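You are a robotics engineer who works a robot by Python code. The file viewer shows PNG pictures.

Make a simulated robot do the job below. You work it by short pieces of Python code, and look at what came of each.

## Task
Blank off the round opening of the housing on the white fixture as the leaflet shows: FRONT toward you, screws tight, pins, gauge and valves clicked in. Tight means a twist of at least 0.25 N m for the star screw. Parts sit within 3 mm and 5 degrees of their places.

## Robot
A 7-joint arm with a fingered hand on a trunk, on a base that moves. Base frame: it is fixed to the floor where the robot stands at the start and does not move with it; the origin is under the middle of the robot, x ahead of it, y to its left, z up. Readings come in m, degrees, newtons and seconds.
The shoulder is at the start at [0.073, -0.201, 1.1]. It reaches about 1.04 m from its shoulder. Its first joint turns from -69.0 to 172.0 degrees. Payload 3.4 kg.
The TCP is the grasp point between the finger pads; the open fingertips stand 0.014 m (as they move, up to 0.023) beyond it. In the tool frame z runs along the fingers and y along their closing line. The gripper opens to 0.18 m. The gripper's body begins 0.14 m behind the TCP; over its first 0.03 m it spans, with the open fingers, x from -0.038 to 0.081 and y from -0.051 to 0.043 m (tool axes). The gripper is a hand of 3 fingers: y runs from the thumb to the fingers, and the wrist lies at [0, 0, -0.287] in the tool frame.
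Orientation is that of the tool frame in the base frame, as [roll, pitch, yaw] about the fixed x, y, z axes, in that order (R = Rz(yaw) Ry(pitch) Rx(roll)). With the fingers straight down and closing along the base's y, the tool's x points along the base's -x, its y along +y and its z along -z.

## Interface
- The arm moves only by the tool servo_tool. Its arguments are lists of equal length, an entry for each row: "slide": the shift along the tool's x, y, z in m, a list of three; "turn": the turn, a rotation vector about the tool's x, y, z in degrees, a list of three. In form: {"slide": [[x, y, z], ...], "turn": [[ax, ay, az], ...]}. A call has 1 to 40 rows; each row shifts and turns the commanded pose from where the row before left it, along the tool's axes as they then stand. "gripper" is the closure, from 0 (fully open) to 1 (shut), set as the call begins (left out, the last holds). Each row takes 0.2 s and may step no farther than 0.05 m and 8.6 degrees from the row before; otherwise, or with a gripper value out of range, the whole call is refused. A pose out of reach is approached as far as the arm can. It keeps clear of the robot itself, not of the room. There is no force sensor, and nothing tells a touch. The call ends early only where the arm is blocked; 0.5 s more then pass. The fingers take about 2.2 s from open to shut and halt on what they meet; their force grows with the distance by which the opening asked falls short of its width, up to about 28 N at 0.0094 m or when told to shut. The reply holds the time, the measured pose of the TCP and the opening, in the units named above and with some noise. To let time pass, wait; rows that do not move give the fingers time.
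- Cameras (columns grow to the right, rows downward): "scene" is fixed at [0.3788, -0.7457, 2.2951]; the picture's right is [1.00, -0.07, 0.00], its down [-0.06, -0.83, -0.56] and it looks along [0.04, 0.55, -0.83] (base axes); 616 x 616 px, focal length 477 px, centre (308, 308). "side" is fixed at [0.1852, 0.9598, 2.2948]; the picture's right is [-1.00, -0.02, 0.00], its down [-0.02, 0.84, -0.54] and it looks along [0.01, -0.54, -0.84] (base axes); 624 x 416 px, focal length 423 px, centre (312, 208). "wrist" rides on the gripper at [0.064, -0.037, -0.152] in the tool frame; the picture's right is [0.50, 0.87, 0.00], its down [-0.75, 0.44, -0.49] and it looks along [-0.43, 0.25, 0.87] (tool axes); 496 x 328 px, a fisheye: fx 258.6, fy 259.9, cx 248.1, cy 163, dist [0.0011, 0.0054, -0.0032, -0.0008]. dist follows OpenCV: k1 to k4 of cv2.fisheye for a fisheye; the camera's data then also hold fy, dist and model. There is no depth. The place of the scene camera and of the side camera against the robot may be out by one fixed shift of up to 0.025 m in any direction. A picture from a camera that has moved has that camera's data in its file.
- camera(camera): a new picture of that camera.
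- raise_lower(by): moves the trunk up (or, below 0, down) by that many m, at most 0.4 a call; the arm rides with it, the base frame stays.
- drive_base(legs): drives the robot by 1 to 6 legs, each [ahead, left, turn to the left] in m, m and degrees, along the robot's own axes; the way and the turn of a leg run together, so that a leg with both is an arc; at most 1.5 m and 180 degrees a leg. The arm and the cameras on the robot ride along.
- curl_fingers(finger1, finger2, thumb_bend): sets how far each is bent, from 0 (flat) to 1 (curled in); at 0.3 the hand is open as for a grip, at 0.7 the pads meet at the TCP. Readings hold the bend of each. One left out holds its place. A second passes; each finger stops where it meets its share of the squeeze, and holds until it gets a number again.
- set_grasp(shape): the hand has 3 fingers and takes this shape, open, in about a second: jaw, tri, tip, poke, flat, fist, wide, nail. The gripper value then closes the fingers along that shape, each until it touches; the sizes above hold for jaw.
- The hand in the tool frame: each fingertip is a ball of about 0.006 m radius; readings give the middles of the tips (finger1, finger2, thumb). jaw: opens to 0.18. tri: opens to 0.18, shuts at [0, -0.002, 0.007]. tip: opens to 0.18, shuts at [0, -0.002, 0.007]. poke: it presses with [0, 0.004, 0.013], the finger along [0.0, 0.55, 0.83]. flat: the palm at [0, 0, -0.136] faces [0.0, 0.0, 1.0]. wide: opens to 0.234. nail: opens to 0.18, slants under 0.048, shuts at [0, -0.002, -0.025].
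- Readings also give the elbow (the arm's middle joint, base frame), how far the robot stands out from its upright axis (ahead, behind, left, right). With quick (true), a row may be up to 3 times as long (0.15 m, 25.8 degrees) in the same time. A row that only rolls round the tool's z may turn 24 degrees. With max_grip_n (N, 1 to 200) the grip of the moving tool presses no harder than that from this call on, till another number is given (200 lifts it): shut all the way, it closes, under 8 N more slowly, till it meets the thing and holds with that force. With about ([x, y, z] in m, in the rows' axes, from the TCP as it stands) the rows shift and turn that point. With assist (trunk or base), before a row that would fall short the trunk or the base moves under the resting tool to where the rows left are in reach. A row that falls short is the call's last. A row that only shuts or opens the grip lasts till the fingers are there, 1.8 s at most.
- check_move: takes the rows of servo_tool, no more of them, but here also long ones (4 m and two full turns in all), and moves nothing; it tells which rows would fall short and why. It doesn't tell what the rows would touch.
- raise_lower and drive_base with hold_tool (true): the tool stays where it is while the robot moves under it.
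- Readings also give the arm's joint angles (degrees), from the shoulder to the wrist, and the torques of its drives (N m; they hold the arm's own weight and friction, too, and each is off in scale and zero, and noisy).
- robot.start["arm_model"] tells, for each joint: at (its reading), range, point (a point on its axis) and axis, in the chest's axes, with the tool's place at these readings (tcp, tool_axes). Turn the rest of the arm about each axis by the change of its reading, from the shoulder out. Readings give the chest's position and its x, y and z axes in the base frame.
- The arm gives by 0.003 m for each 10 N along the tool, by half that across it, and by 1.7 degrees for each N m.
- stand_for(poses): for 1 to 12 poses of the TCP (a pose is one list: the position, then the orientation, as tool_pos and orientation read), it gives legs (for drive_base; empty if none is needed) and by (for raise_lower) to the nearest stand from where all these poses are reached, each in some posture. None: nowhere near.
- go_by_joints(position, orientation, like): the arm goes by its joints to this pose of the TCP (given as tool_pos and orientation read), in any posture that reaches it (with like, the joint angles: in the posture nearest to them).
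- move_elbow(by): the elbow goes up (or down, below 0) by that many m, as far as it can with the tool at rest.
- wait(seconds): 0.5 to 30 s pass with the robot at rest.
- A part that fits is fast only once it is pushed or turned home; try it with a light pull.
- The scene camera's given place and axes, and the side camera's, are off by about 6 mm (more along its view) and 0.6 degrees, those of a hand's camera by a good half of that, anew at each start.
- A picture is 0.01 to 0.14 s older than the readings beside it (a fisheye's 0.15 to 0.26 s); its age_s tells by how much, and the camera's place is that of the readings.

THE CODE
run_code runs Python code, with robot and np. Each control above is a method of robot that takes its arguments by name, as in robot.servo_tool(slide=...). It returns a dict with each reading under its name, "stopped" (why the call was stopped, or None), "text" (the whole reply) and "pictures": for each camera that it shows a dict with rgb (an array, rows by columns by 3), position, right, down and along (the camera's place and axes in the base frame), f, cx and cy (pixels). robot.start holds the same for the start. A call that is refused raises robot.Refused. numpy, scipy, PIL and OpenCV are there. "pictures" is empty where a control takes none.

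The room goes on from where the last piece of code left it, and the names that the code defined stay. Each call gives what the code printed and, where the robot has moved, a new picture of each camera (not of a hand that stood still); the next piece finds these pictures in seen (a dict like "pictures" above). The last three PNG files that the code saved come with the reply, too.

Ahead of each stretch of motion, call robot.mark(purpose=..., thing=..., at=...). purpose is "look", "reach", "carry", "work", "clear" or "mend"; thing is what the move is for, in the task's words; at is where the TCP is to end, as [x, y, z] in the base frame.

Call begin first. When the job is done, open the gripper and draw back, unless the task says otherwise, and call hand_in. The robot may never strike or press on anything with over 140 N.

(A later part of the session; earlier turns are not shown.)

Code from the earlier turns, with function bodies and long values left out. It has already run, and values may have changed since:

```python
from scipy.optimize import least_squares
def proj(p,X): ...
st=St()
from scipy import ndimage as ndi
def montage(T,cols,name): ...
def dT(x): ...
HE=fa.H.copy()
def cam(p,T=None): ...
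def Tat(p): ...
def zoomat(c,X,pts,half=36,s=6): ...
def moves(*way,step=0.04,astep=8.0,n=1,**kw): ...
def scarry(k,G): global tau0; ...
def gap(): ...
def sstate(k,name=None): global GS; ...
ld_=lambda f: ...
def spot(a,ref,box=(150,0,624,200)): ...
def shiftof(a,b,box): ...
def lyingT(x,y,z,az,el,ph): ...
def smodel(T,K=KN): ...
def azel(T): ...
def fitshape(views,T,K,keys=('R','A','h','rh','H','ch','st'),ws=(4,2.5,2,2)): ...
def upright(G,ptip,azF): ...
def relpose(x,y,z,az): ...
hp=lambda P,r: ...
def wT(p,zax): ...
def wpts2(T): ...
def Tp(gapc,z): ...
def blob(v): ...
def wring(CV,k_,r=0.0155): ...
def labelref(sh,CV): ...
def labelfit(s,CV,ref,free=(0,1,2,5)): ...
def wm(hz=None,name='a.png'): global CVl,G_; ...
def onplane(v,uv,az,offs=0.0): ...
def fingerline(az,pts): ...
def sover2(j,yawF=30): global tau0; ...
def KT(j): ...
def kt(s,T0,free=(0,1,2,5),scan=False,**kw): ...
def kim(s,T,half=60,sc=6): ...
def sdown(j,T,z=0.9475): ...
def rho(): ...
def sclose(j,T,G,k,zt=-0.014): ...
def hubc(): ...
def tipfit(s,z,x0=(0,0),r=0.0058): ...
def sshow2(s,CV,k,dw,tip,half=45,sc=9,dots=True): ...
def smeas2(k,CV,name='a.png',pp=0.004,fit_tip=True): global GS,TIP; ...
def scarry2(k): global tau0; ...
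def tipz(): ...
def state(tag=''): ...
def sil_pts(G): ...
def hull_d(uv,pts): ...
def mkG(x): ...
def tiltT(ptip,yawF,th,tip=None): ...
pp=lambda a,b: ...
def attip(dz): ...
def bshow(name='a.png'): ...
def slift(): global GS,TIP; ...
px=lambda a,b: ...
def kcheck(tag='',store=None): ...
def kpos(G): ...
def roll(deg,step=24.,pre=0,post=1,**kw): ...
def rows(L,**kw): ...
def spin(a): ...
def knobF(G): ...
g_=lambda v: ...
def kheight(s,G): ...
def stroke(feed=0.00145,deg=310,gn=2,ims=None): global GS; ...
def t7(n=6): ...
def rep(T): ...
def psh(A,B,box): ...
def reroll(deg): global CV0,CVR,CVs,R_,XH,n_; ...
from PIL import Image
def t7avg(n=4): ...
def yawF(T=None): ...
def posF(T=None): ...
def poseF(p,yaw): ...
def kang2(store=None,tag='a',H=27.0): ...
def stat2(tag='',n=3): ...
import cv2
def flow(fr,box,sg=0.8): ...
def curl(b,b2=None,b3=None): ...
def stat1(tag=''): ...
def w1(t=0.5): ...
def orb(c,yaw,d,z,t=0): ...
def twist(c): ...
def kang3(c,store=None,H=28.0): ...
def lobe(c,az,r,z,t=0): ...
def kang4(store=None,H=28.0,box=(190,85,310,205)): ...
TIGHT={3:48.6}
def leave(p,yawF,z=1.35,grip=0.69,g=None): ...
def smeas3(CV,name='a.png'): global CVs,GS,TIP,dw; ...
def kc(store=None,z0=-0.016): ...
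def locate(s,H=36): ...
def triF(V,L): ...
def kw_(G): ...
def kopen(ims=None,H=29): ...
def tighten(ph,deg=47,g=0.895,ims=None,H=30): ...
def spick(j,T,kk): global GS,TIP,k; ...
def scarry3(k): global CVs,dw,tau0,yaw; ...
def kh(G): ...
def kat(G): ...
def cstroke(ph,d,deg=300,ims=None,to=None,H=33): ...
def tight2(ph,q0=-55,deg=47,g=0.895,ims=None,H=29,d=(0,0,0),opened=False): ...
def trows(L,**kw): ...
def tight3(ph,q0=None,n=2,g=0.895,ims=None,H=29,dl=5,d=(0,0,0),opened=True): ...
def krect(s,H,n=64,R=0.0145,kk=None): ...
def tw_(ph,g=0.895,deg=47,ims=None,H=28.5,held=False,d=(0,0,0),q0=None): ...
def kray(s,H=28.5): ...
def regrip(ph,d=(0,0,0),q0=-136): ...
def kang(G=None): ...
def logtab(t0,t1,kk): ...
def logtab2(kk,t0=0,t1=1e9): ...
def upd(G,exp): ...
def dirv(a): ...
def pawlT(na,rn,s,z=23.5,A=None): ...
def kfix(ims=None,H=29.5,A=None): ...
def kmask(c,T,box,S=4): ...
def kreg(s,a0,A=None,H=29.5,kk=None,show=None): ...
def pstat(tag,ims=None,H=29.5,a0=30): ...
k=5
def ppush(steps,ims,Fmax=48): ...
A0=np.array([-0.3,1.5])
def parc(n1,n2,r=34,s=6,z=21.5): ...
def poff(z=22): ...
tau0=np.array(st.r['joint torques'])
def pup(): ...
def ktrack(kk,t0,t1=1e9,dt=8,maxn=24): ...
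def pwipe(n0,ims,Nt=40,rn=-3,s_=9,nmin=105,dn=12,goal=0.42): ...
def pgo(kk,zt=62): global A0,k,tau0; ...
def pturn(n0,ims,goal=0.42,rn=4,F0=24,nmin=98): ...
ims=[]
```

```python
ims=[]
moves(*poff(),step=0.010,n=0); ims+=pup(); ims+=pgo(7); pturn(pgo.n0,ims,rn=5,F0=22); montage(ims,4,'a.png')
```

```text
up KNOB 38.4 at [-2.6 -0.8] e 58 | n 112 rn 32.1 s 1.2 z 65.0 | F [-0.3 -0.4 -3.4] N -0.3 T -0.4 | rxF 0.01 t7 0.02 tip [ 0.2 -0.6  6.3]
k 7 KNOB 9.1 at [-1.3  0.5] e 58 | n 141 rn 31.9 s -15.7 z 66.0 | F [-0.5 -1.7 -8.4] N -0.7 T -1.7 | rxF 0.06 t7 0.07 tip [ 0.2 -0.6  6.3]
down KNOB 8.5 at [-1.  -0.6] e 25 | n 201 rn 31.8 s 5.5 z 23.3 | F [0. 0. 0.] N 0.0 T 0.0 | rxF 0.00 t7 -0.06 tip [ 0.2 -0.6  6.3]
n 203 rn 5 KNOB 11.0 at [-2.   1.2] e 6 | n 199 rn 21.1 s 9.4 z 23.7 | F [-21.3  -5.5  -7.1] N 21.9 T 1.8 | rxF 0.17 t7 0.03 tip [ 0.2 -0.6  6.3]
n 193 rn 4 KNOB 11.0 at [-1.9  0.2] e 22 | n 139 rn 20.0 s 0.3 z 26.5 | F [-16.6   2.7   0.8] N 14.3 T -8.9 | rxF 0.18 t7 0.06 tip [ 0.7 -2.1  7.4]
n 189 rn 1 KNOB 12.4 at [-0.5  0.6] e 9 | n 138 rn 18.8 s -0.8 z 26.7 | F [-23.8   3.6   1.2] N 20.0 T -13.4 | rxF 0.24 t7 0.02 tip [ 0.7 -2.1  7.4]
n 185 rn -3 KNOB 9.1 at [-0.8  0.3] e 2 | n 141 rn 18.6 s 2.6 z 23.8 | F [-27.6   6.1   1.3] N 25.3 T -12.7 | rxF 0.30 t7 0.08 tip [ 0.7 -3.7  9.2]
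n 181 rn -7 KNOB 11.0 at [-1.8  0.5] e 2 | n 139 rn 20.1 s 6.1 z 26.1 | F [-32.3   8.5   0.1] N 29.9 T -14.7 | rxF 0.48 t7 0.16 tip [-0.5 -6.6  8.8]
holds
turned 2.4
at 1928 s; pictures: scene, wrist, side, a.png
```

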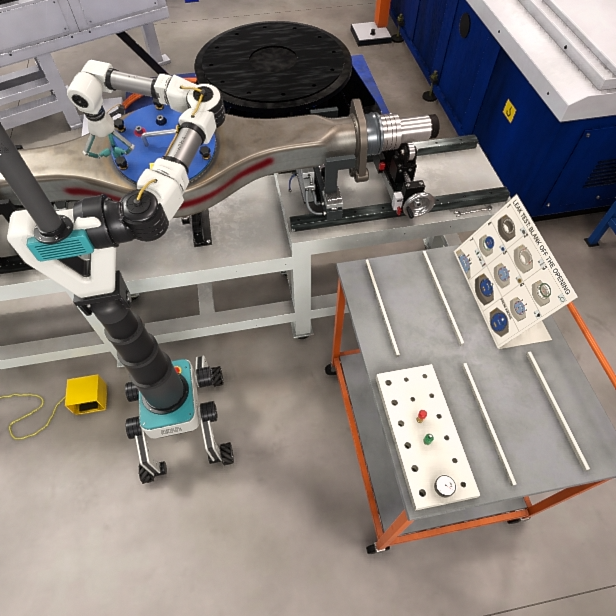

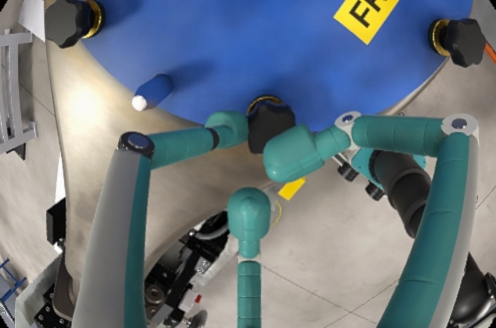

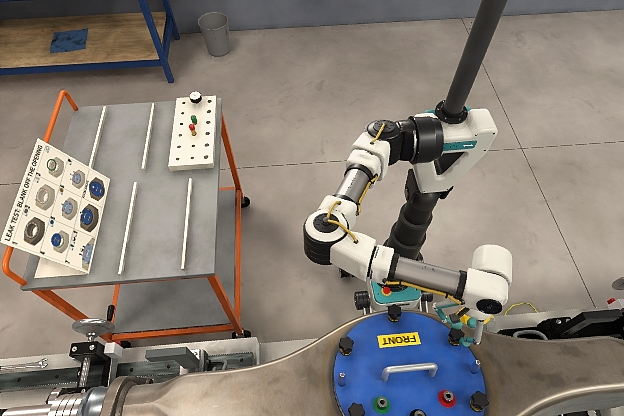

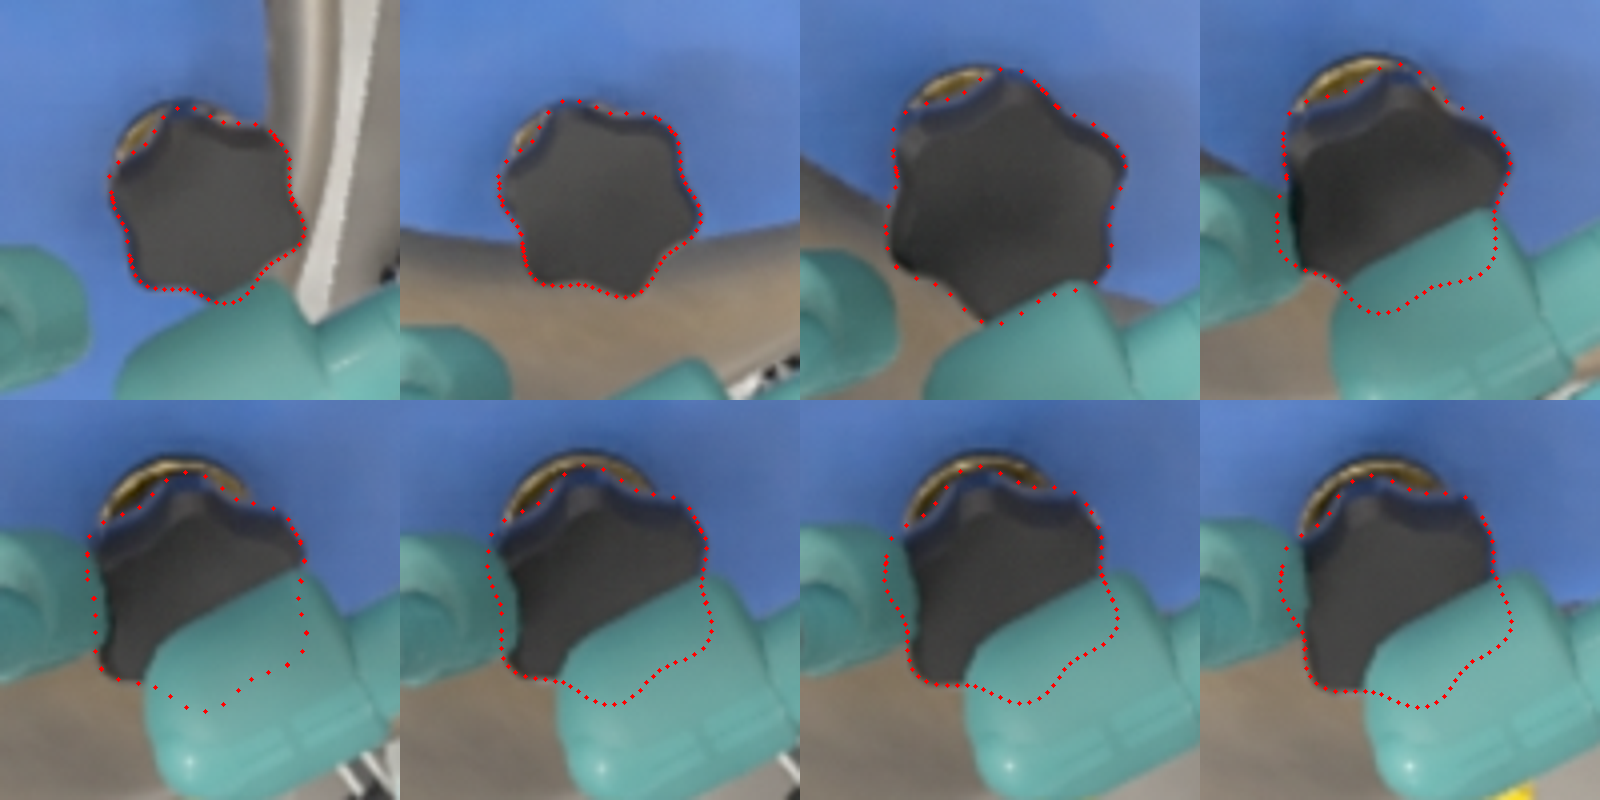

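```python
ims=[]
moves(*poff(),step=0.010,n=0); ims+=pup(); ims+=pgo(5); pturn(pgo.n0,ims,rn=3,F0=24); montage(ims,4,'a.png')
```

```text
up KNOB 10.0 at [-1.9  0. ] e 39 | n 140 rn 33.7 s 5.5 z 63.3 | F [-0.6 -0.1 -2.2] N 0.4 T -0.4 | rxF 0.02 t7 -0.1 tip [0.4 0.7 6.7]
k 5 KNOB 33.9 at [-0.9  0.6] e 34 | n 176 rn 34.9 s 2.6 z 62.8 | F [-0.6 -1.2 -4.2] N 0.5 T -1.2 | rxF 0.04 t7 -0.03 tip [0.4 0.7 6.7]
down KNOB 35.8 at [0.6 0.5] e 40 | n 174 rn 33.2 s 0.6 z 22.8 | F [0. 0. 0.] N 0.0 T 0.0 | rxF -0.00 t7 0.09 tip [0.4 0.7 6.7]
n 178 rn 3 KNOB 37.5 at [-0.7  0.3] e 13 | n 172 rn 20.8 s 4.8 z 21.9 | F [-23.3   4.4  -7.7] N 23.7 T 1.3 | rxF 0.09 t7 0.04 tip [0.4 0.7 8. ]
n 168 rn 2 KNOB 37.6 at [-1.5  1.1] e 9 | n 172 rn 20.0 s 9.4 z 21.0 | F [-28.3   8.5 -10.2] N 29.2 T 4.7 | rxF 0.18 t7 -0.03 tip [0.4 0.7 8. ]
n 158 rn 3 KNOB 36.2 at [-1.9  0.6] e 5 | n 114 rn 19.5 s 0.8 z 27.5 | F [-16.5  12.4   1.1] N 18.0 T -10.1 | rxF 0.21 t7 -0.02 tip [ 0.1 -1.7  8. ]
n 154 rn -1 KNOB 36.3 at [-0.4  0.5] e 4 | n 114 rn 18.5 s 0.8 z 24.4 | F [-23.4  20.    0.2] N 27.7 T -13.4 | rxF 0.27 t7 0.11 tip [ 0.7 -3.8  8.9]
n 150 rn -5 KNOB 36.9 at [-0.2  1.1] e 5 | n 113 rn 18.3 s 5.5 z 25.4 | F [-25.6  23.5  -0.8] N 31.6 T -14.4 | rxF 0.44 t7 0.14 tip [ 0.8 -6.   8.6]
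holds
turned 1.1
at 1940 s; pictures: scene, wrist, side, a.png
```

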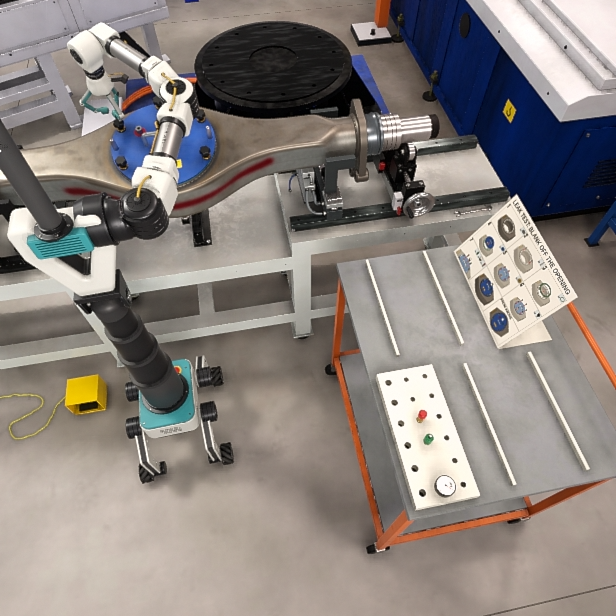

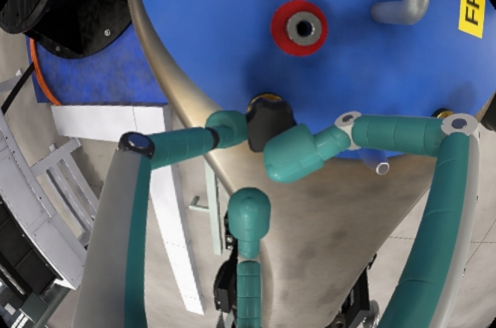

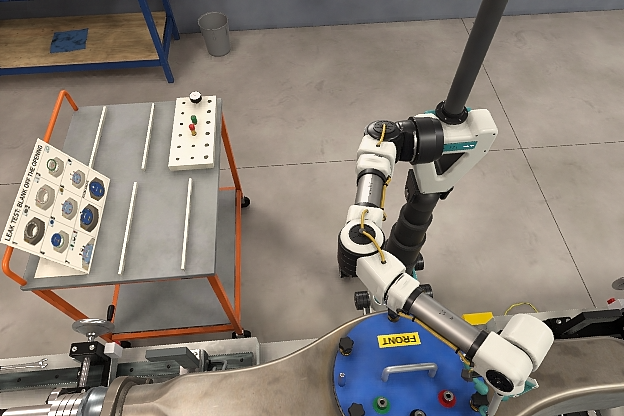

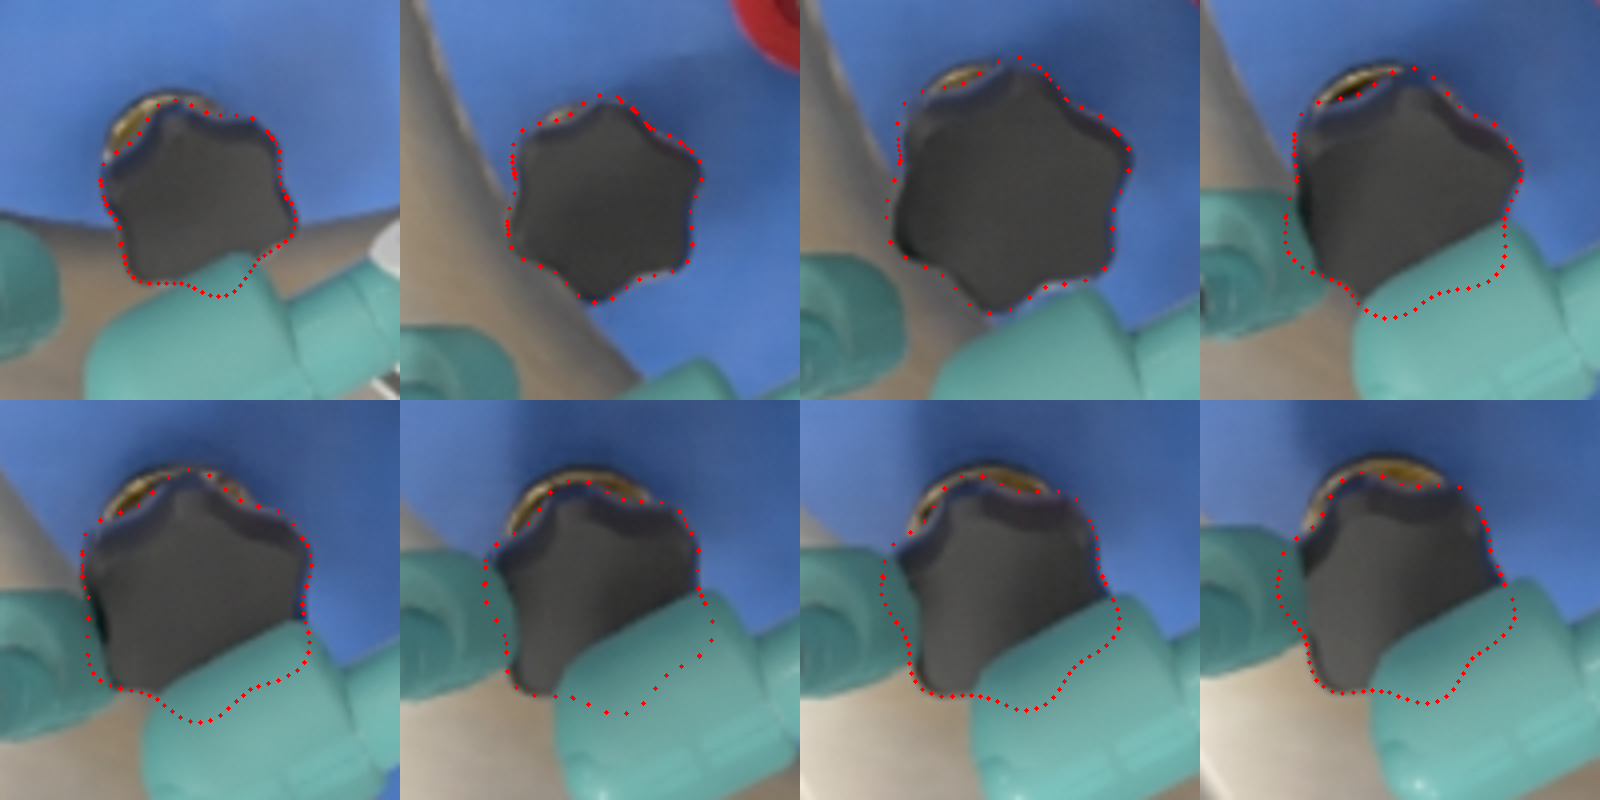

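```python
ims=[]
moves(*poff(),step=0.010,n=0); ims+=pup(); print(TIGHT)
print([(i,v['name'],v['rd']['time_s']) for i,v in enumerate(st.views) if v['name'] and any(w in v['name'].lower() for w in ('leaf','lf','over s','valve','gauge'))])
```

```text
up KNOB 36.2 at [-1.4  0.1] e 15 | n 114 rn 35.8 s 4.5 z 64.2 | F [-0.   0.3 -1.2] N 0.3 T 0.1 | rxF -0.00 t7 0.09 tip [-0.1 -0.1  6.4]
{3: np.float64(35.0), 9: np.float64(38.4), 7: np.float64(10.0), 1: np.float64(18.3), 11: np.float64(51.8), 5: np.float64(36.2)}
[(202, 'over s1', 463.9), (238, 'over s2', 624.8), (252, 'over s2b', 665.3), (368, 'over s3', 1027.0), (408, 'over s4', 1189.4), (435, 'over s5', 1333.3), (460, 'over s6', 1486.7), (496, 'over s1b', 1692.2)]
at 1946 s; pictures: scene, wrist, side
```

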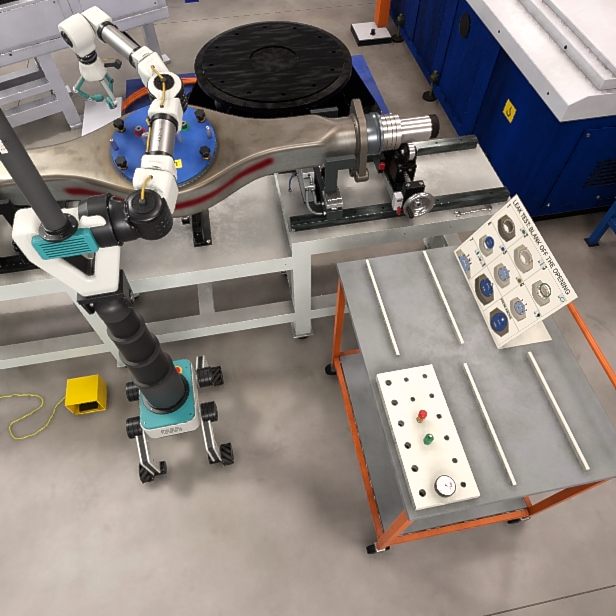

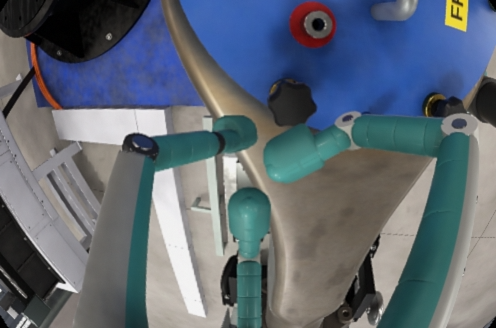

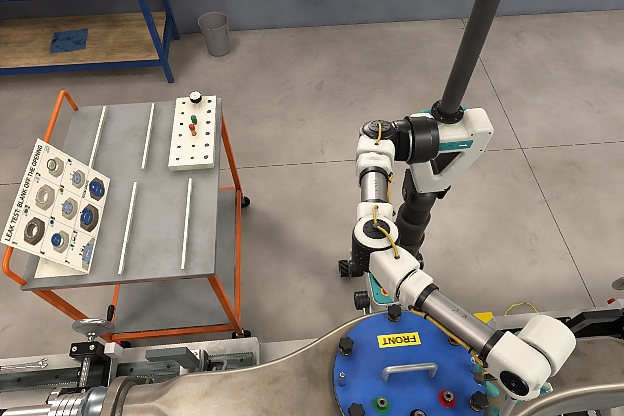

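```python
PV={'red':np.array([0.7222,-0.2918,0.96]),'green':np.array([0.731,-0.357,0.955]),'gauge':np.array([0.745,-0.489,0.955])}
def bestviews(P,n=6,dmax=0.3):
    L=[]
    for i,v in enumerate(st.views):
        if 'T' not in v or v.get('model')!='fisheye': continue
        pc=(np.linalg.inv(v['T']@HE)@np.r_[P,1])[:3]; d=np.linalg.norm(pc)
        if pc[2]<0.03 or d>dmax: continue
        uv=proj(cam(v),P[None])[0]; r=int(0.03*258/d)
        if not(r<uv[0]<496-r and r<uv[1]<328-r): continue
        I=v['rgb'][int(uv[1])-r//2:int(uv[1])+r//2,int(uv[0])-r//2:int(uv[0])+r//2].astype(float)
        tl=((I[...,1]-I[...,0]>12)&(I[...,2]>I[...,0]+15)&(I[...,1]>I[...,2]-12)).mean(); cp=(v['T']@HE)[:3,3]; el=np.degrees(np.arctan2(cp[2]-P[2],np.hypot(*(cp-P)[:2])))
        if tl<0.2: L.append((i,round(d,3),round(el),v['name']))
    return L
out=[]
for nm,P in PV.items():
    L=bestviews(P); L.sort(key=lambda x:x[1]+x[2]*0.002); sel=[]
    for l in L:
        if all(abs(l[0]-m[0])>1 for m in sel): sel.append(l)
    print(nm,sel[:6])
    for l in sel[:6]:
        v=st.views[l[0]]; out.append(np.array(Image.fromarray(np.array(zoomat(cam(v),P[None],P[None],half=40,s=4)))))
    out+=[np.zeros((320,320,3),np.uint8)]*(6-len(sel[:6]))
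montage(out,6,'a.png')
```

```text
red [(250, np.float64(0.226), 12, 'basket4'), (168, np.float64(0.107), 72, 'nail at w3'), (248, np.float64(0.223), 21, 'basket4'), (369, np.float64(0.177), 51, 'at s3'), (409, np.float64(0.168), 56, 'at s4'), (158, np.float64(0.153), 64, 'at w')]
green [(217, np.float64(0.259), 22, 'screw at w5'), (137, np.float64(0.273), 44, 'over w1')]
gauge [(186, np.float64(0.167), 40, 'grip w'), (217, np.float64(0.197), 30, 'screw at w5'), (184, np.float64(0.178), 44, 'over w5'), (461, np.float64(0.183), 52, 'at s6'), (436, np.float64(0.192), 48, 'at s5'), (196, np.float64(0.177), 84, 'w lifted')]
at 1946 s; pictures: a.png
```

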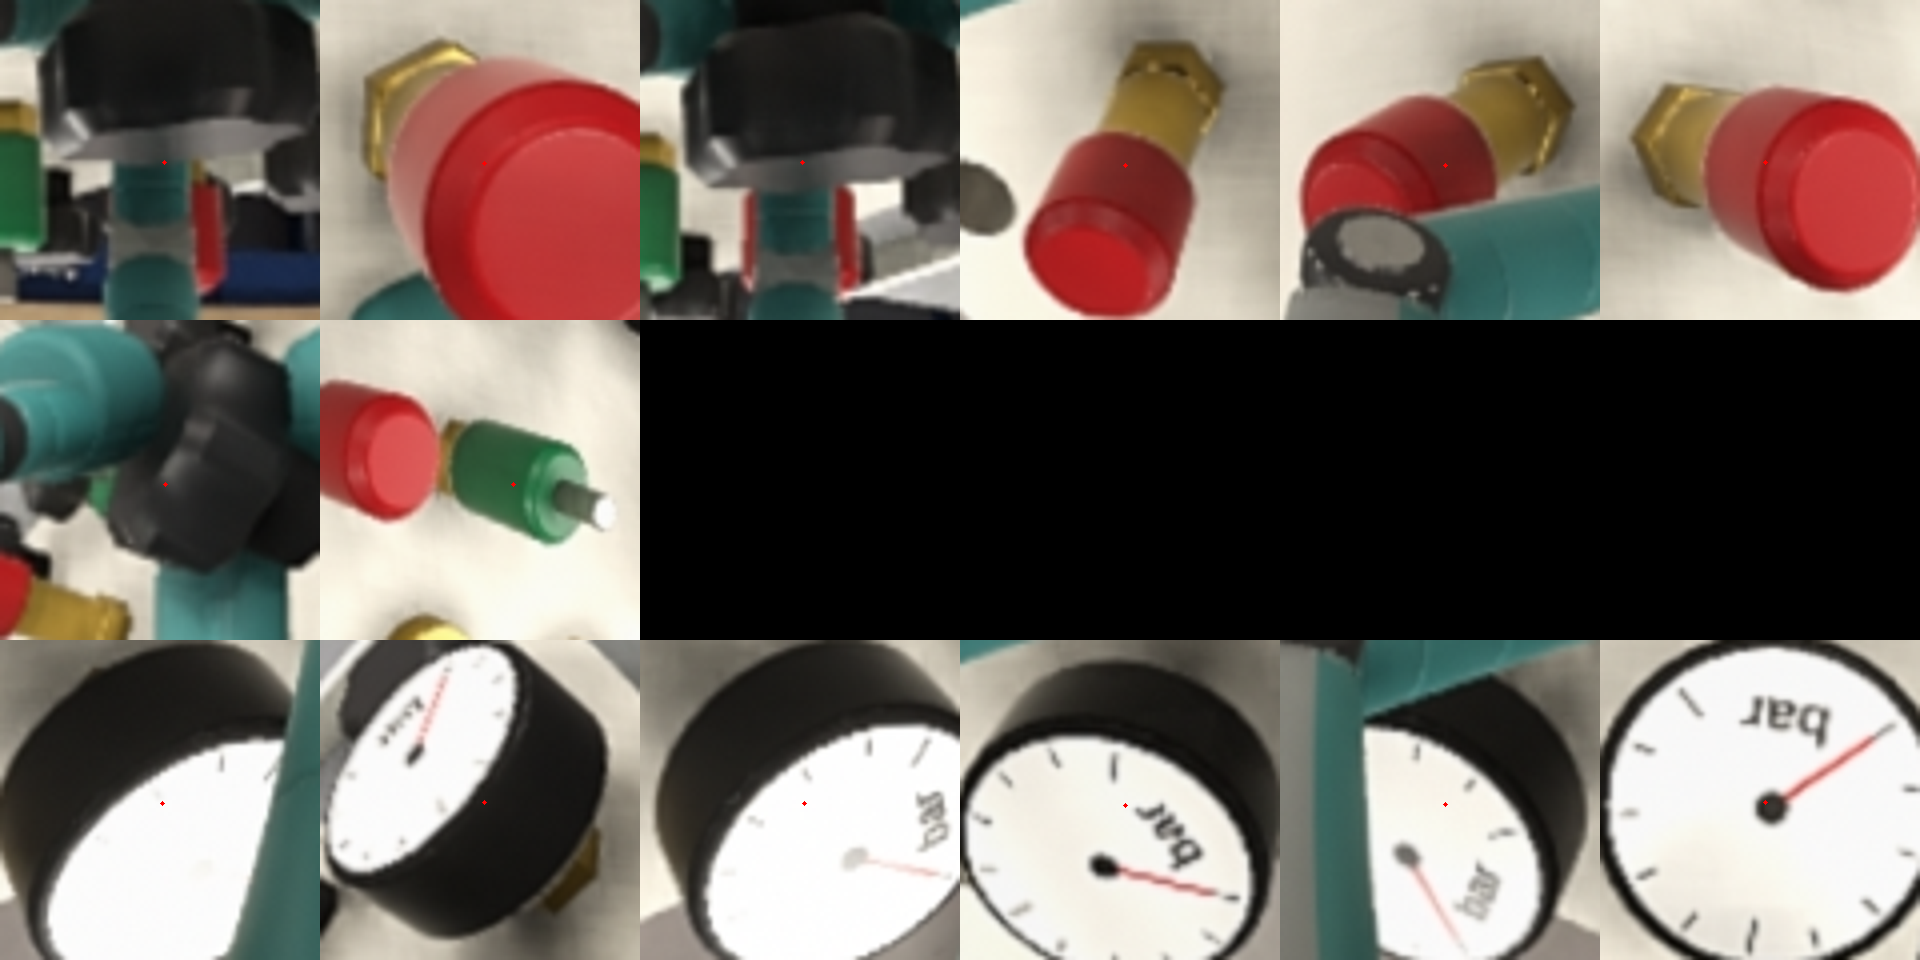

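```python
def rayc(c,uv): d=np.array(c['along'])+np.array(c['right'])*(uv[0]-c['cx'])/c['f']+np.array(c['down'])*(uv[1]-c['cy'])/c['f']; return np.array(c['position']),d/np.linalg.norm(d)
def tri2(rs):
    A_=sum(np.eye(3)-np.outer(d,d) for p,d in rs); b=sum((np.eye(3)-np.outer(d,d))@p for p,d in rs); return np.linalg.solve(A_,b)
PL=tri2([rayc(seen['scene'],(513,270)),rayc(seen['side'],(55,213))]); print(PL)
L=[]
for i,v in enumerate(st.views):
    if 'T' not in v or v.get('model')!='fisheye': continue
    pc=(np.linalg.inv(v['T']@HE)@np.r_[PL,1])[:3]
    if pc[2]>0.05:
        uv=proj(cam(v),PL[None])[0]
        if 40<uv[0]<456 and 30<uv[1]<298: L.append((round(np.linalg.norm(pc),3),i,v['name'],uv.round()))
L.sort(key=lambda x:x[0]); print(L[:12])
montage([np.array(Image.fromarray(np.clip(st.views[l[1]]['rgb'],0,255).astype(np.uint8)).resize((992,656),Image.LANCZOS)) for l in (L[0],L[2],L[5],L[9])],2,'a.png')
```

```text
[1.1169 0.1911 1.0396]
[(np.float64(0.249), 92, 'g', array([51., 36.])), (np.float64(0.249), 93, 'g', array([50., 36.])), (np.float64(0.251), 94, 'g', array([40., 32.])), (np.float64(0.275), 90, 'g', array([85., 36.])), (np.float64(0.275), 91, 'g', array([86., 36.])), (np.float64(0.459), 115, 'g', array([271., 203.])), (np.float64(0.698), 62, 'over gasket', array([135., 207.])), (np.float64(0.717), 125, 'cover', array([ 93., 195.])), (np.float64(0.91), 217, 'screw at w5', array([141., 117.])), (np.float64(0.91), 218, 'screw in w5', array([135., 115.])), (np.float64(0.91), 219, 'released', array([135., 115.])), (np.float64(0.914), 216, 'screw over w5', array([147., 120.]))]
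at 1946 s; pictures: a.png
```

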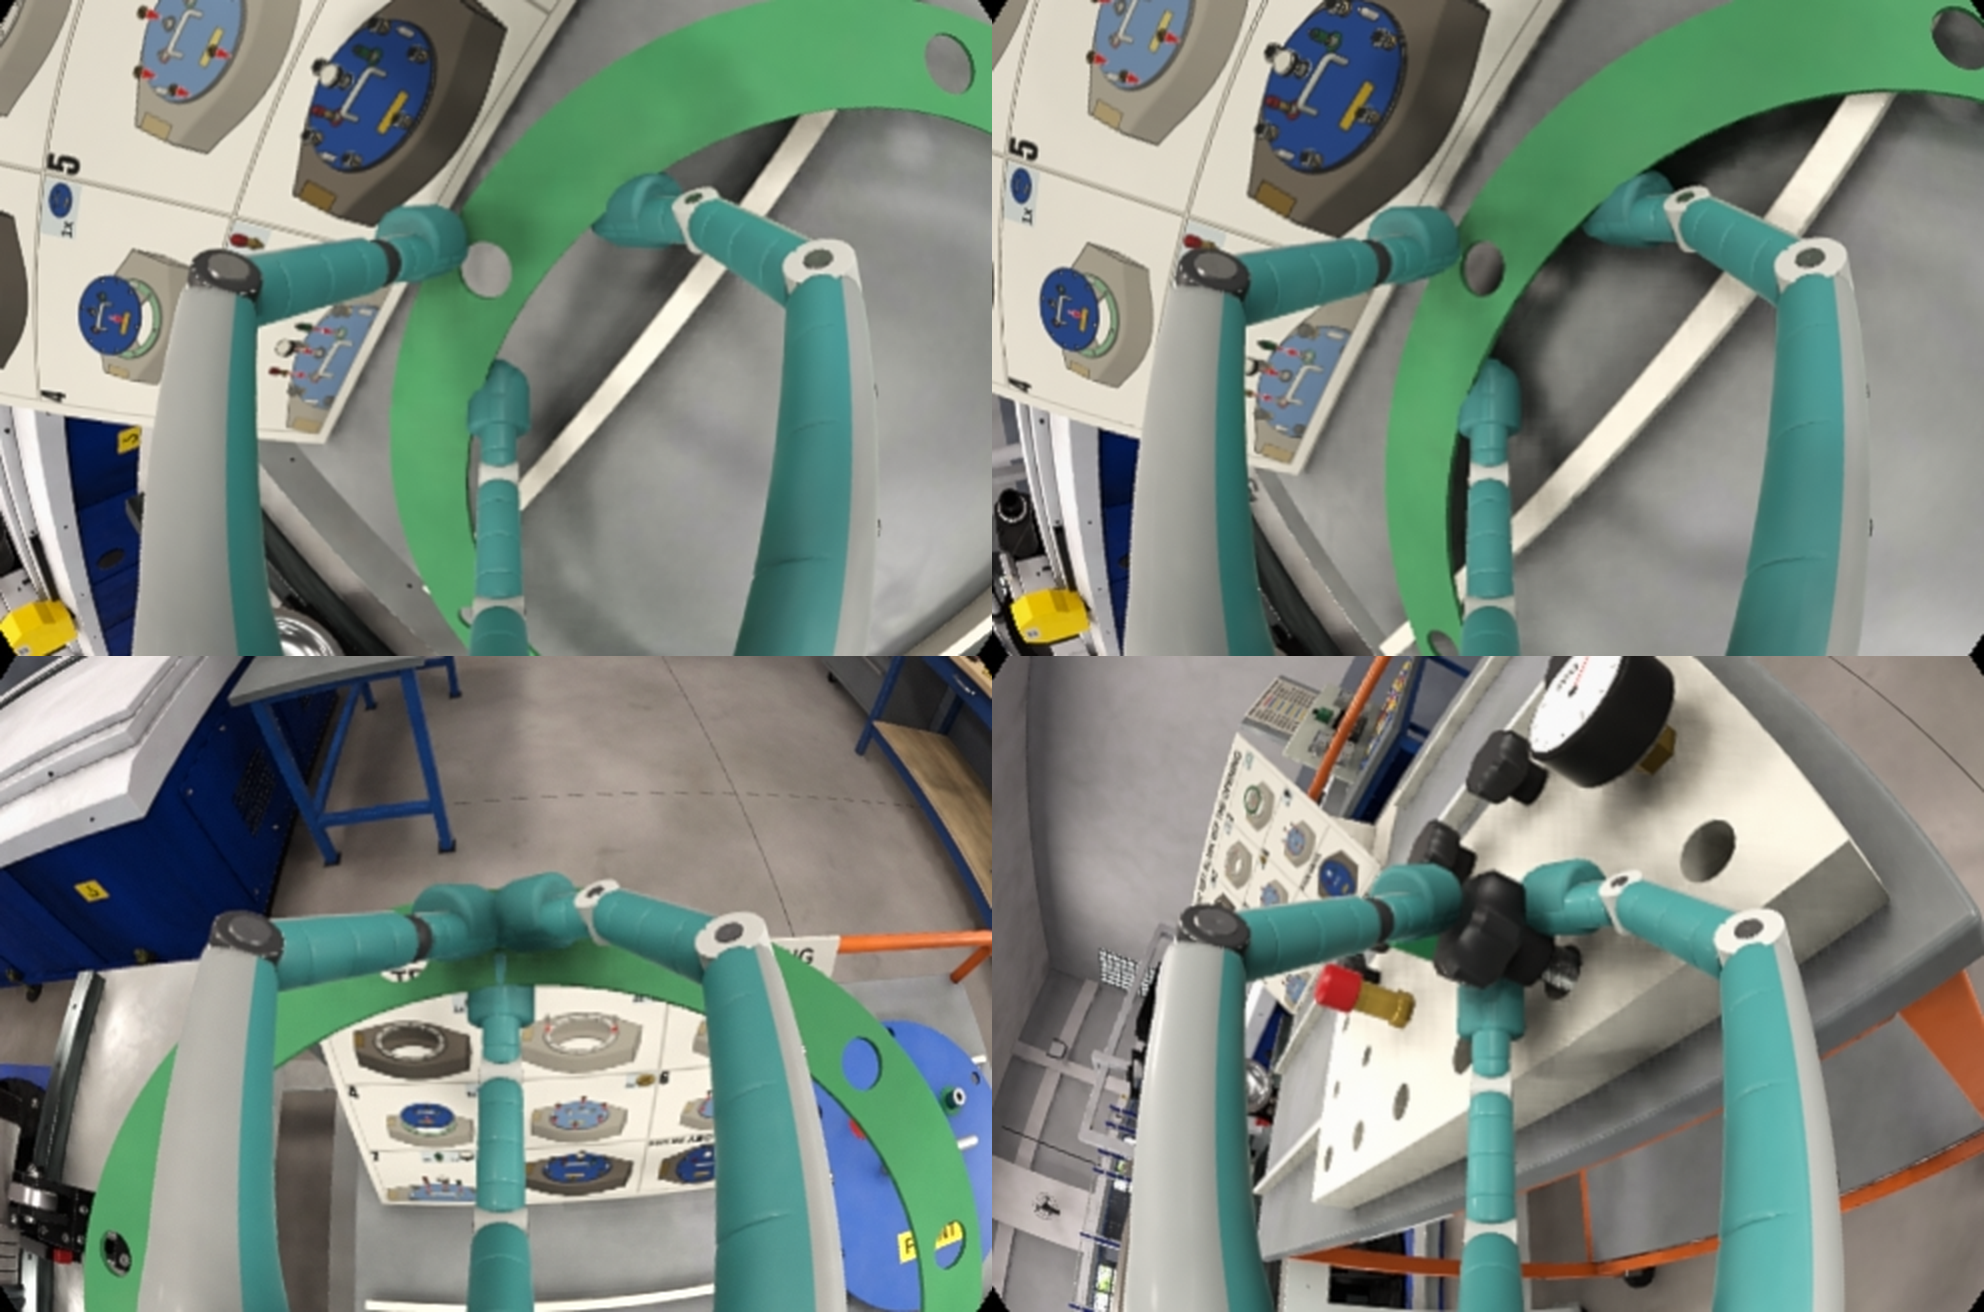

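```python
def vlist(P,dmax=0.3):
    L=[]
    for i,v in enumerate(st.views):
        if 'T' not in v or v.get('model')!='fisheye': continue
        pc=(np.linalg.inv(v['T']@HE)@np.r_[P,1])[:3]; d=np.linalg.norm(pc)
        if pc[2]<0.03 or d>dmax: continue
        uv=proj(cam(v),P[None])[0]; r=int(0.025*258/d)
        if not(r<uv[0]<496-r and r<uv[1]<328-r): continue
        I=v['rgb'][int(uv[1])-r//2:int(uv[1])+r//2,int(uv[0])-r//2:int(uv[0])+r//2].astype(float); cp=(v['T']@HE)[:3,3]
        gr=((I[...,1]-I[...,0]>25)&(I[...,1]-I[...,2]>15)).mean()
        L.append((i,round(d,3),round(np.degrees(np.arctan2(cp[2]-P[2],np.hypot(*(cp-P)[:2])))),v['name'],round(gr,2)))
    return L
print([l for l in vlist(PV['green']) if l[4]>0.35])
```

```text
[(137, np.float64(0.273), 44, 'over w1', np.float64(0.93)), (141, np.float64(0.265), 42, 'w1 lifted', np.float64(0.85)), (156, np.float64(0.204), 49, 'over w2', np.float64(0.81)), (157, np.float64(0.194), 48, 'at w2', np.float64(0.83)), (158, np.float64(0.195), 47, 'at w', np.float64(0.81)), (159, np.float64(0.195), 47, 'grip w', np.float64(0.81)), (160, np.float64(0.238), 56, 'w lifted', np.float64(0.79)), (166, np.float64(0.217), 72, 'nail over w3', np.float64(0.7)), (176, np.float64(0.128), 75, 'over w4', np.float64(0.58)), (177, np.float64(0.113), 73, 'at w4', np.float64(0.56)), (178, np.float64(0.11), 73, 'grip w', np.float64(0.52)), (179, np.float64(0.178), 79, 'w lifted', np.float64(0.64)), (196, np.float64(0.214), 55, 'w lifted', np.float64(0.83)), (219, np.float64(0.252), 18, 'released', np.float64(0.9)), (238, np.float64(0.279), 40, 'over s2', np.float64(0.44)), (239, np.float64(0.257), 34, 'at s2', np.float64(0.61)), (240, np.float64(0.256), 34, 'grip s2', np.float64(0.54)), (247, np.float64(0.287), 23, 'basket3', np.float64(0.78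)), (248, np.float64(0.275), 18, 'basket4', np.float64(0.91)), (249, np.float64(0.273), 16, 'basket4', np.float64(0.96)), (250, np.float64(0.279), 10, 'basket4', np.float64(0.92)), (251, np.float64(0.281), 12, 'basket4', np.float64(0.95)), (252, np.float64(0.276), 41, 'over s2b', np.float64(0.92)), (253, np.float64(0.255), 34, 'grip s2b', np.float64(0.95)), (368, np.float64(0.239), 49, 'over s3', np.float64(0.63)), (369, np.float64(0.211), 43, 'at s3', np.float64(0.57)), (370, np.float64(0.276), 56, 's lifted', np.float64(0.47)), (408, np.float64(0.212), 59, 'over s4', np.float64(0.57)), (409, np.float64(0.18), 53, 'at s4', np.float64(0.72)), (498, np.float64(0.251), 66, 's lifted', np.float64(0.82))]
at 1946 s; pictures: none, as the robot has not moved
```

```python
def rings(top,prof,n=28,T=None):
    a=np.linspace(0,2*np.pi,n,endpoint=False); P=np.vstack([np.c_[r*np.cos(a),r*np.sin(a),0*a-z] for z,r in prof])/1000
    return P+top if T is None else P@T[:3,:3].T+T[:3,3]
def zv(v,ctr,pts,mm=36,size=480,gam=0.8):
    c=cam(v); d=np.linalg.norm(c['position']-ctr); half=int(mm/1000*258/d); uv=proj(c,ctr[None])[0]
    I=np.pad(np.clip((v['rgb']/255.)**gam*255,0,255).astype(np.uint8),((200,200),(200,200),(0,0))); x0,y0=int(uv[0])-half,int(uv[1])-half; sc=size/(2*half)
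    im=np.array(Image.fromarray(I[y0+200:y0+200+2*half,x0+200:x0+200+2*half]).resize((size,size),Image.BICUBIC))
    if pts is not None:
        for p in proj(c,pts): cv2.circle(im,tuple(np.round((p-[x0,y0]+.5)*sc-.5).astype(int).tolist()),1,(0,0,255),-1)
    return im
VT={'red':np.array([0.7222,-0.2918,0.988]),'green':np.array([0.731,-0.357,0.977]),'gauge':np.array([0.745,-0.489,0.975])}
VP={'red':[(0,8.7),(2,11),(23,11),(48,8),(55,10)],'green':[(-13,3),(0,8.7),(2,11),(34,11),(44,10)],'gauge':[(0,26),(27,26),(42,10)]}
out=[zv(st.views[i],VT['red']-[0,0,0.027],rings(VT['red'],VP['red'])) for i in (217,369,409,496)]
out+=[zv(st.views[i],VT['green']-[0,0,0.018],rings(VT['green'],VP['green'])) for i in (219,253,158,409)]
out+=[zv(st.views[i],VT['gauge']-[0,0,0.02],rings(VT['gauge'],VP['gauge'],40),mm=45) for i in (217,219,461,196)]
montage(out,4,'a.png')
```

```text
at 1946 s; pictures: a.png
```

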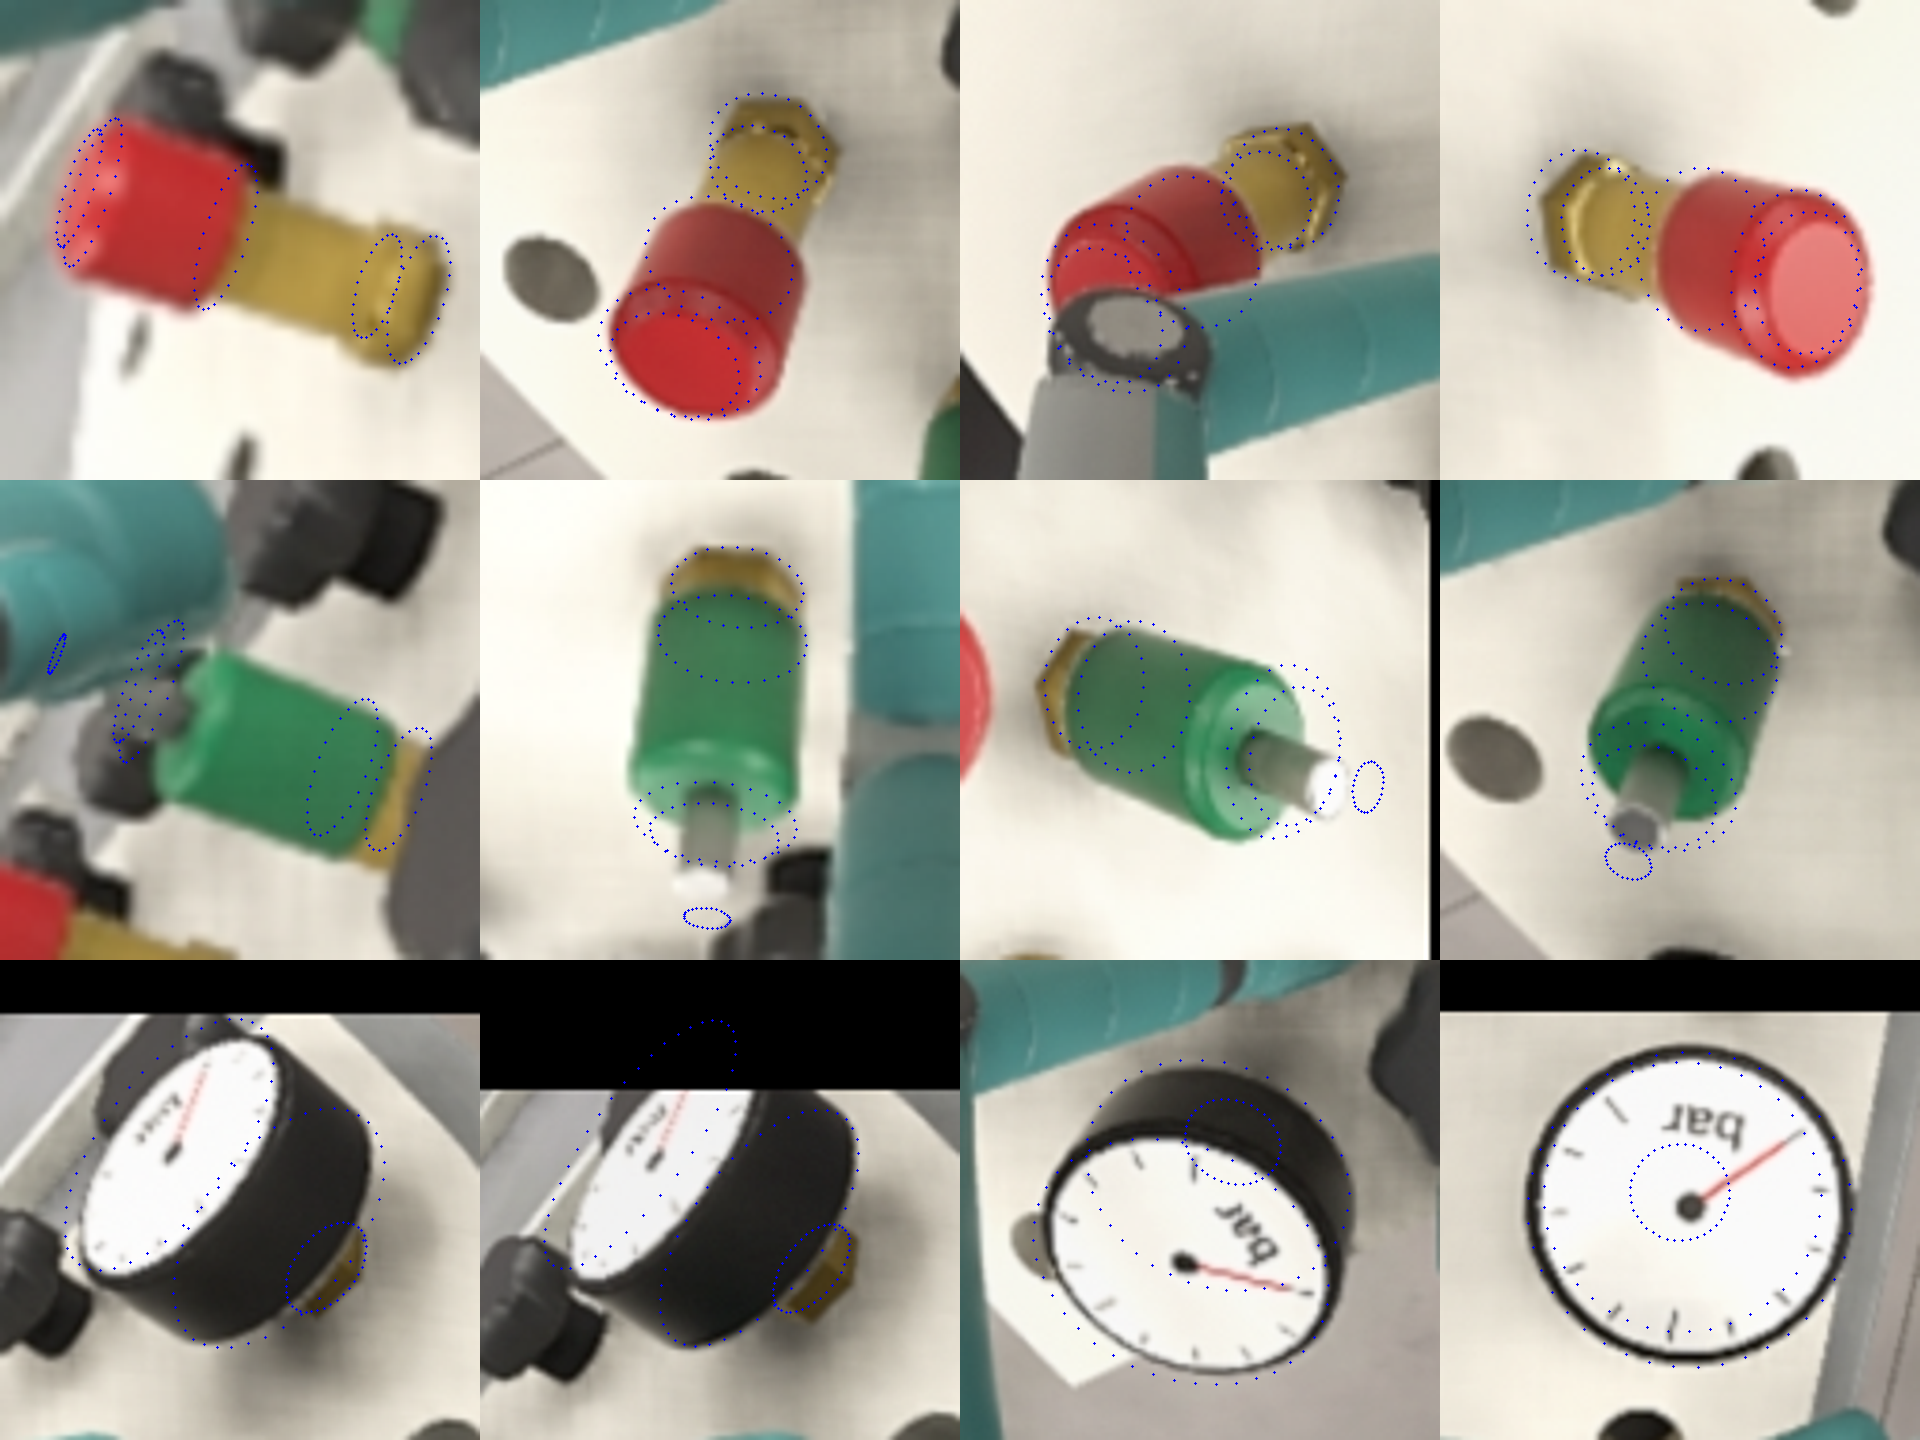

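```python
# segments from top to bottom: (z0,r0,z1,r1,sides,colour group); z in mm down from the part's reference top
VM={'red':[(0,8.7,2.3,11,36,0),(2.3,11,22,11,36,0),(22,9,48.5,9,36,1),(48.5,10.9,54.5,10.9,6,1)],
    'green':[(-14,3.5,0,3.5,24,2),(0,9,2,11,36,0),(2,11,31,11,36,0),(31,10.9,37,10.9,6,1)],
    'gauge':[(0,22.8,0.01,22.8,48,3),(0,24.3,1,25,48,0),(1,25,24,25,48,0),(24,8,34,8,24,1),(34,10.9,40,10.9,6,1)]}
def vsil(c,T,segs,sp=1.5):
    "outline points (part frame), their pixels and outward normals"
    hulls=[]; out=[]
    for z0,r0,z1,r1,n,g in segs:
        a=np.linspace(0,2*np.pi,n,endpoint=False); P=np.vstack([np.c_[r*np.cos(a),r*np.sin(a),0*a-z] for z,r in ((z0,r0),(z1,r1))])/1000
        uv=proj(c,P@T[:3,:3].T+T[:3,3]); h=cv2.convexHull(uv.astype(np.float32),returnPoints=False).ravel(); hulls.append((P[h],uv[h],g))
    for i,(P,uv,g) in enumerate(hulls):
        m=uv.mean(0); acc=0
        for j in range(len(P)):
            j2=(j+1)%len(P); L=np.linalg.norm(uv[j2]-uv[j])
            if L<1e-6: continue
            n=np.array([uv[j2,1]-uv[j,1],uv[j,0]-uv[j2,0]])/L; n*=np.sign(n@(uv[j]-m))
            while acc<L:
                t=acc/L; p=uv[j]*(1-t)+uv[j2]*t; acc+=sp; ok=True
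                for i2,(P2,uv2,g2) in enumerate(hulls):
                    if i2==i: continue
                    dd=cv2.pointPolygonTest(uv2.astype(np.float32),(float(p[0]),float(p[1])),True)
                    if (i2<i and dd>-0.8) or (i2>i and g2==g and dd>0.6): ok=False; break
                if ok: out.append(np.r_[P[j]*(1-t)+P[j2]*t,p,n,i])
            acc-=L
    O=np.array(out); return O[:,:3],O[:,3:5],O[:,5:7],O[:,7]
def vimg(c):
    I=c['rgb'].astype(np.float32); g=I.mean(-1,keepdims=True); R,G_,B=I[...,0],I[...,1],I[...,2]
    teal=(G_-R>12)&(B>R+0.55*(G_-R))&(G_>B-12); return np.concatenate([np.log(g+15)*50,(I-g)/(g+15)*200],-1),ndi.binary_dilation(ndi.binary_opening(teal),iterations=2)
def vfit(cams,T0,segs,free=(0,1,2,5),ws=(5,3,2,1.5),prior=None,hexscan=False,pp=0.01,pr=0.1):
    ims=[vimg(c) for c in cams]; free=list(free); best=None
    for a0 in ((0,20,-20) if hexscan else (0,)):
        T=T0@dT([0,0,0,0,0,np.radians(a0)]); Ts=T.copy()
        for w in ws:
            D_=[]
            for c,(I,fm) in zip(cams,ims):
                P,uv,N,sg=vsil(c,T,segs); t=np.linspace(-w,w,21); U=uv[:,None]+N[:,None]*t[None,:,None]
                smp=lambda U:np.stack([ndi.map_coordinates(I[...,j],[U[...,1],U[...,0]],order=1,mode='nearest') for j in range(4)],-1)
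                g=np.linalg.norm(smp(U+N[:,None]*.6)-smp(U-N[:,None]*.6),axis=-1); j=g.argmax(1); Wt=np.clip(g-0.7*g.max(1,keepdims=True),0,None)*(np.abs(t[None]-t[j][:,None])<1.3); te=(Wt*t).sum(1)/np.maximum(Wt.sum(1),1e-9)
                E=uv+N*te[:,None]; ok=(j>0)&(j<20)&(g.max(1)>6)&(ndi.map_coordinates(fm.astype(np.float32),[uv[:,1],uv[:,0]],order=0,cval=1)<0.5); D_.append((P[ok],E[ok],N[ok]))
            def f(x):
                y=np.zeros(6); y[free]=x; Tx=T@dT(y); d0=np.linalg.inv(Ts)@Tx
                return np.concatenate([((proj(c,P@Tx[:3,:3].T+Tx[:3,3])-E)*N).sum(1)/0.35 for c,(P,E,N) in zip(cams,D_) if len(P)]+[d0[:3,3]/pp,d0[:2,2]/pr,[d0[1,0]/0.5],prior(Tx) if prior else []])
            s_=least_squares(f,np.zeros(len(free)),loss='cauchy' if w<4 else 'soft_l1',x_scale=np.array([1e-3]*3+[.05]*3)[free]); y=np.zeros(6); y[free]=s_.x; T=T@dT(y)
        n=sum(len(d[0]) for d in D_); sc_=np.sum(1/(1+s_.fun[:n]**2))
        if best is None or sc_>best[0]: best=(sc_,T,dict(n=n,sc=round(float(sc_)),med=round(float(np.median(np.abs(s_.fun[:n])))*.35,2)))
    vfit.info=best[2]; return best[1]
def vshow(v,T,segs,mm=36,size=480,extra=None):
    P=vsil(cam(v),T,segs,2.5)[0]@T[:3,:3].T+T[:3,3]
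    return zv(v,(T@np.r_[0,0,-segs[-1][2]/2000,1])[:3],P if extra is None else np.vstack([P,extra]),mm,size)
VT={'red':np.array([0.7222,-0.2918,0.9875]),'green':np.array([0.731,-0.357,0.970]),'gauge':np.array([0.745,-0.489,0.973])}; VTT={}; out=[]
for nm,idx in (('red',(217,369,158,496)),('green',(219,253,158,409)),('gauge',(217,219,461,196))):
    Ts=[]
    for i in idx:
        v=st.views[i]; T=vfit([cam(v)],Tat(VT[nm]),VM[nm],hexscan=True,pp=0.003); Ts.append(T); print(nm,i,(T[:3,3]*1000).round(1),round(np.degrees(np.arctan2(T[1,0],T[0,0]))%60,1),vfit.info); out.append(vshow(v,T,VM[nm],45 if nm=='gauge' else 36))
montage(out,4,'a.png')
```

```text
red 217 [ 724.2 -287.1  986.6] 51.7 {'n': 86, 'sc': 46, 'med': 0.39}
red 369 [ 721.9 -294.1  985.3] 36.7 {'n': 135, 'sc': 74, 'med': 0.37}
red 158 [ 721.5 -291.3  987.6] 37.3 {'n': 146, 'sc': 88, 'med': 0.27}
red 496 [ 725.3 -289.5  986.3] 37.3 {'n': 113, 'sc': 81, 'med': 0.16}
green 219 [ 730.5 -354.   969.7] 41.9 {'n': 92, 'sc': 63, 'med': 0.14}
green 253 [ 732.5 -360.7  969.8] 10.1 {'n': 100, 'sc': 63, 'med': 0.23}
green 158 [ 728.9 -354.7  972.9] 35.6 {'n': 136, 'sc': 86, 'med': 0.22}
green 409 [ 731.3 -356.   970.9] 36.0 {'n': 135, 'sc': 77, 'med': 0.29}
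gauge 217 [ 744.5 -489.8  973.1] 21.6 {'n': 148, 'sc': 74, 'med': 0.37}
gauge 219 [ 744.3 -488.6  970.7] 39.4 {'n': 108, 'sc': 61, 'med': 0.3}
gauge 461 [ 750.3 -485.7  977.6] 37.5 {'n': 195, 'sc': 104, 'med': 0.31}
gauge 196 [ 746.5 -488.1  983.7] 40.4 {'n': 352, 'sc': 207, 'med': 0.27}
at 1946 s; pictures: a.png
```

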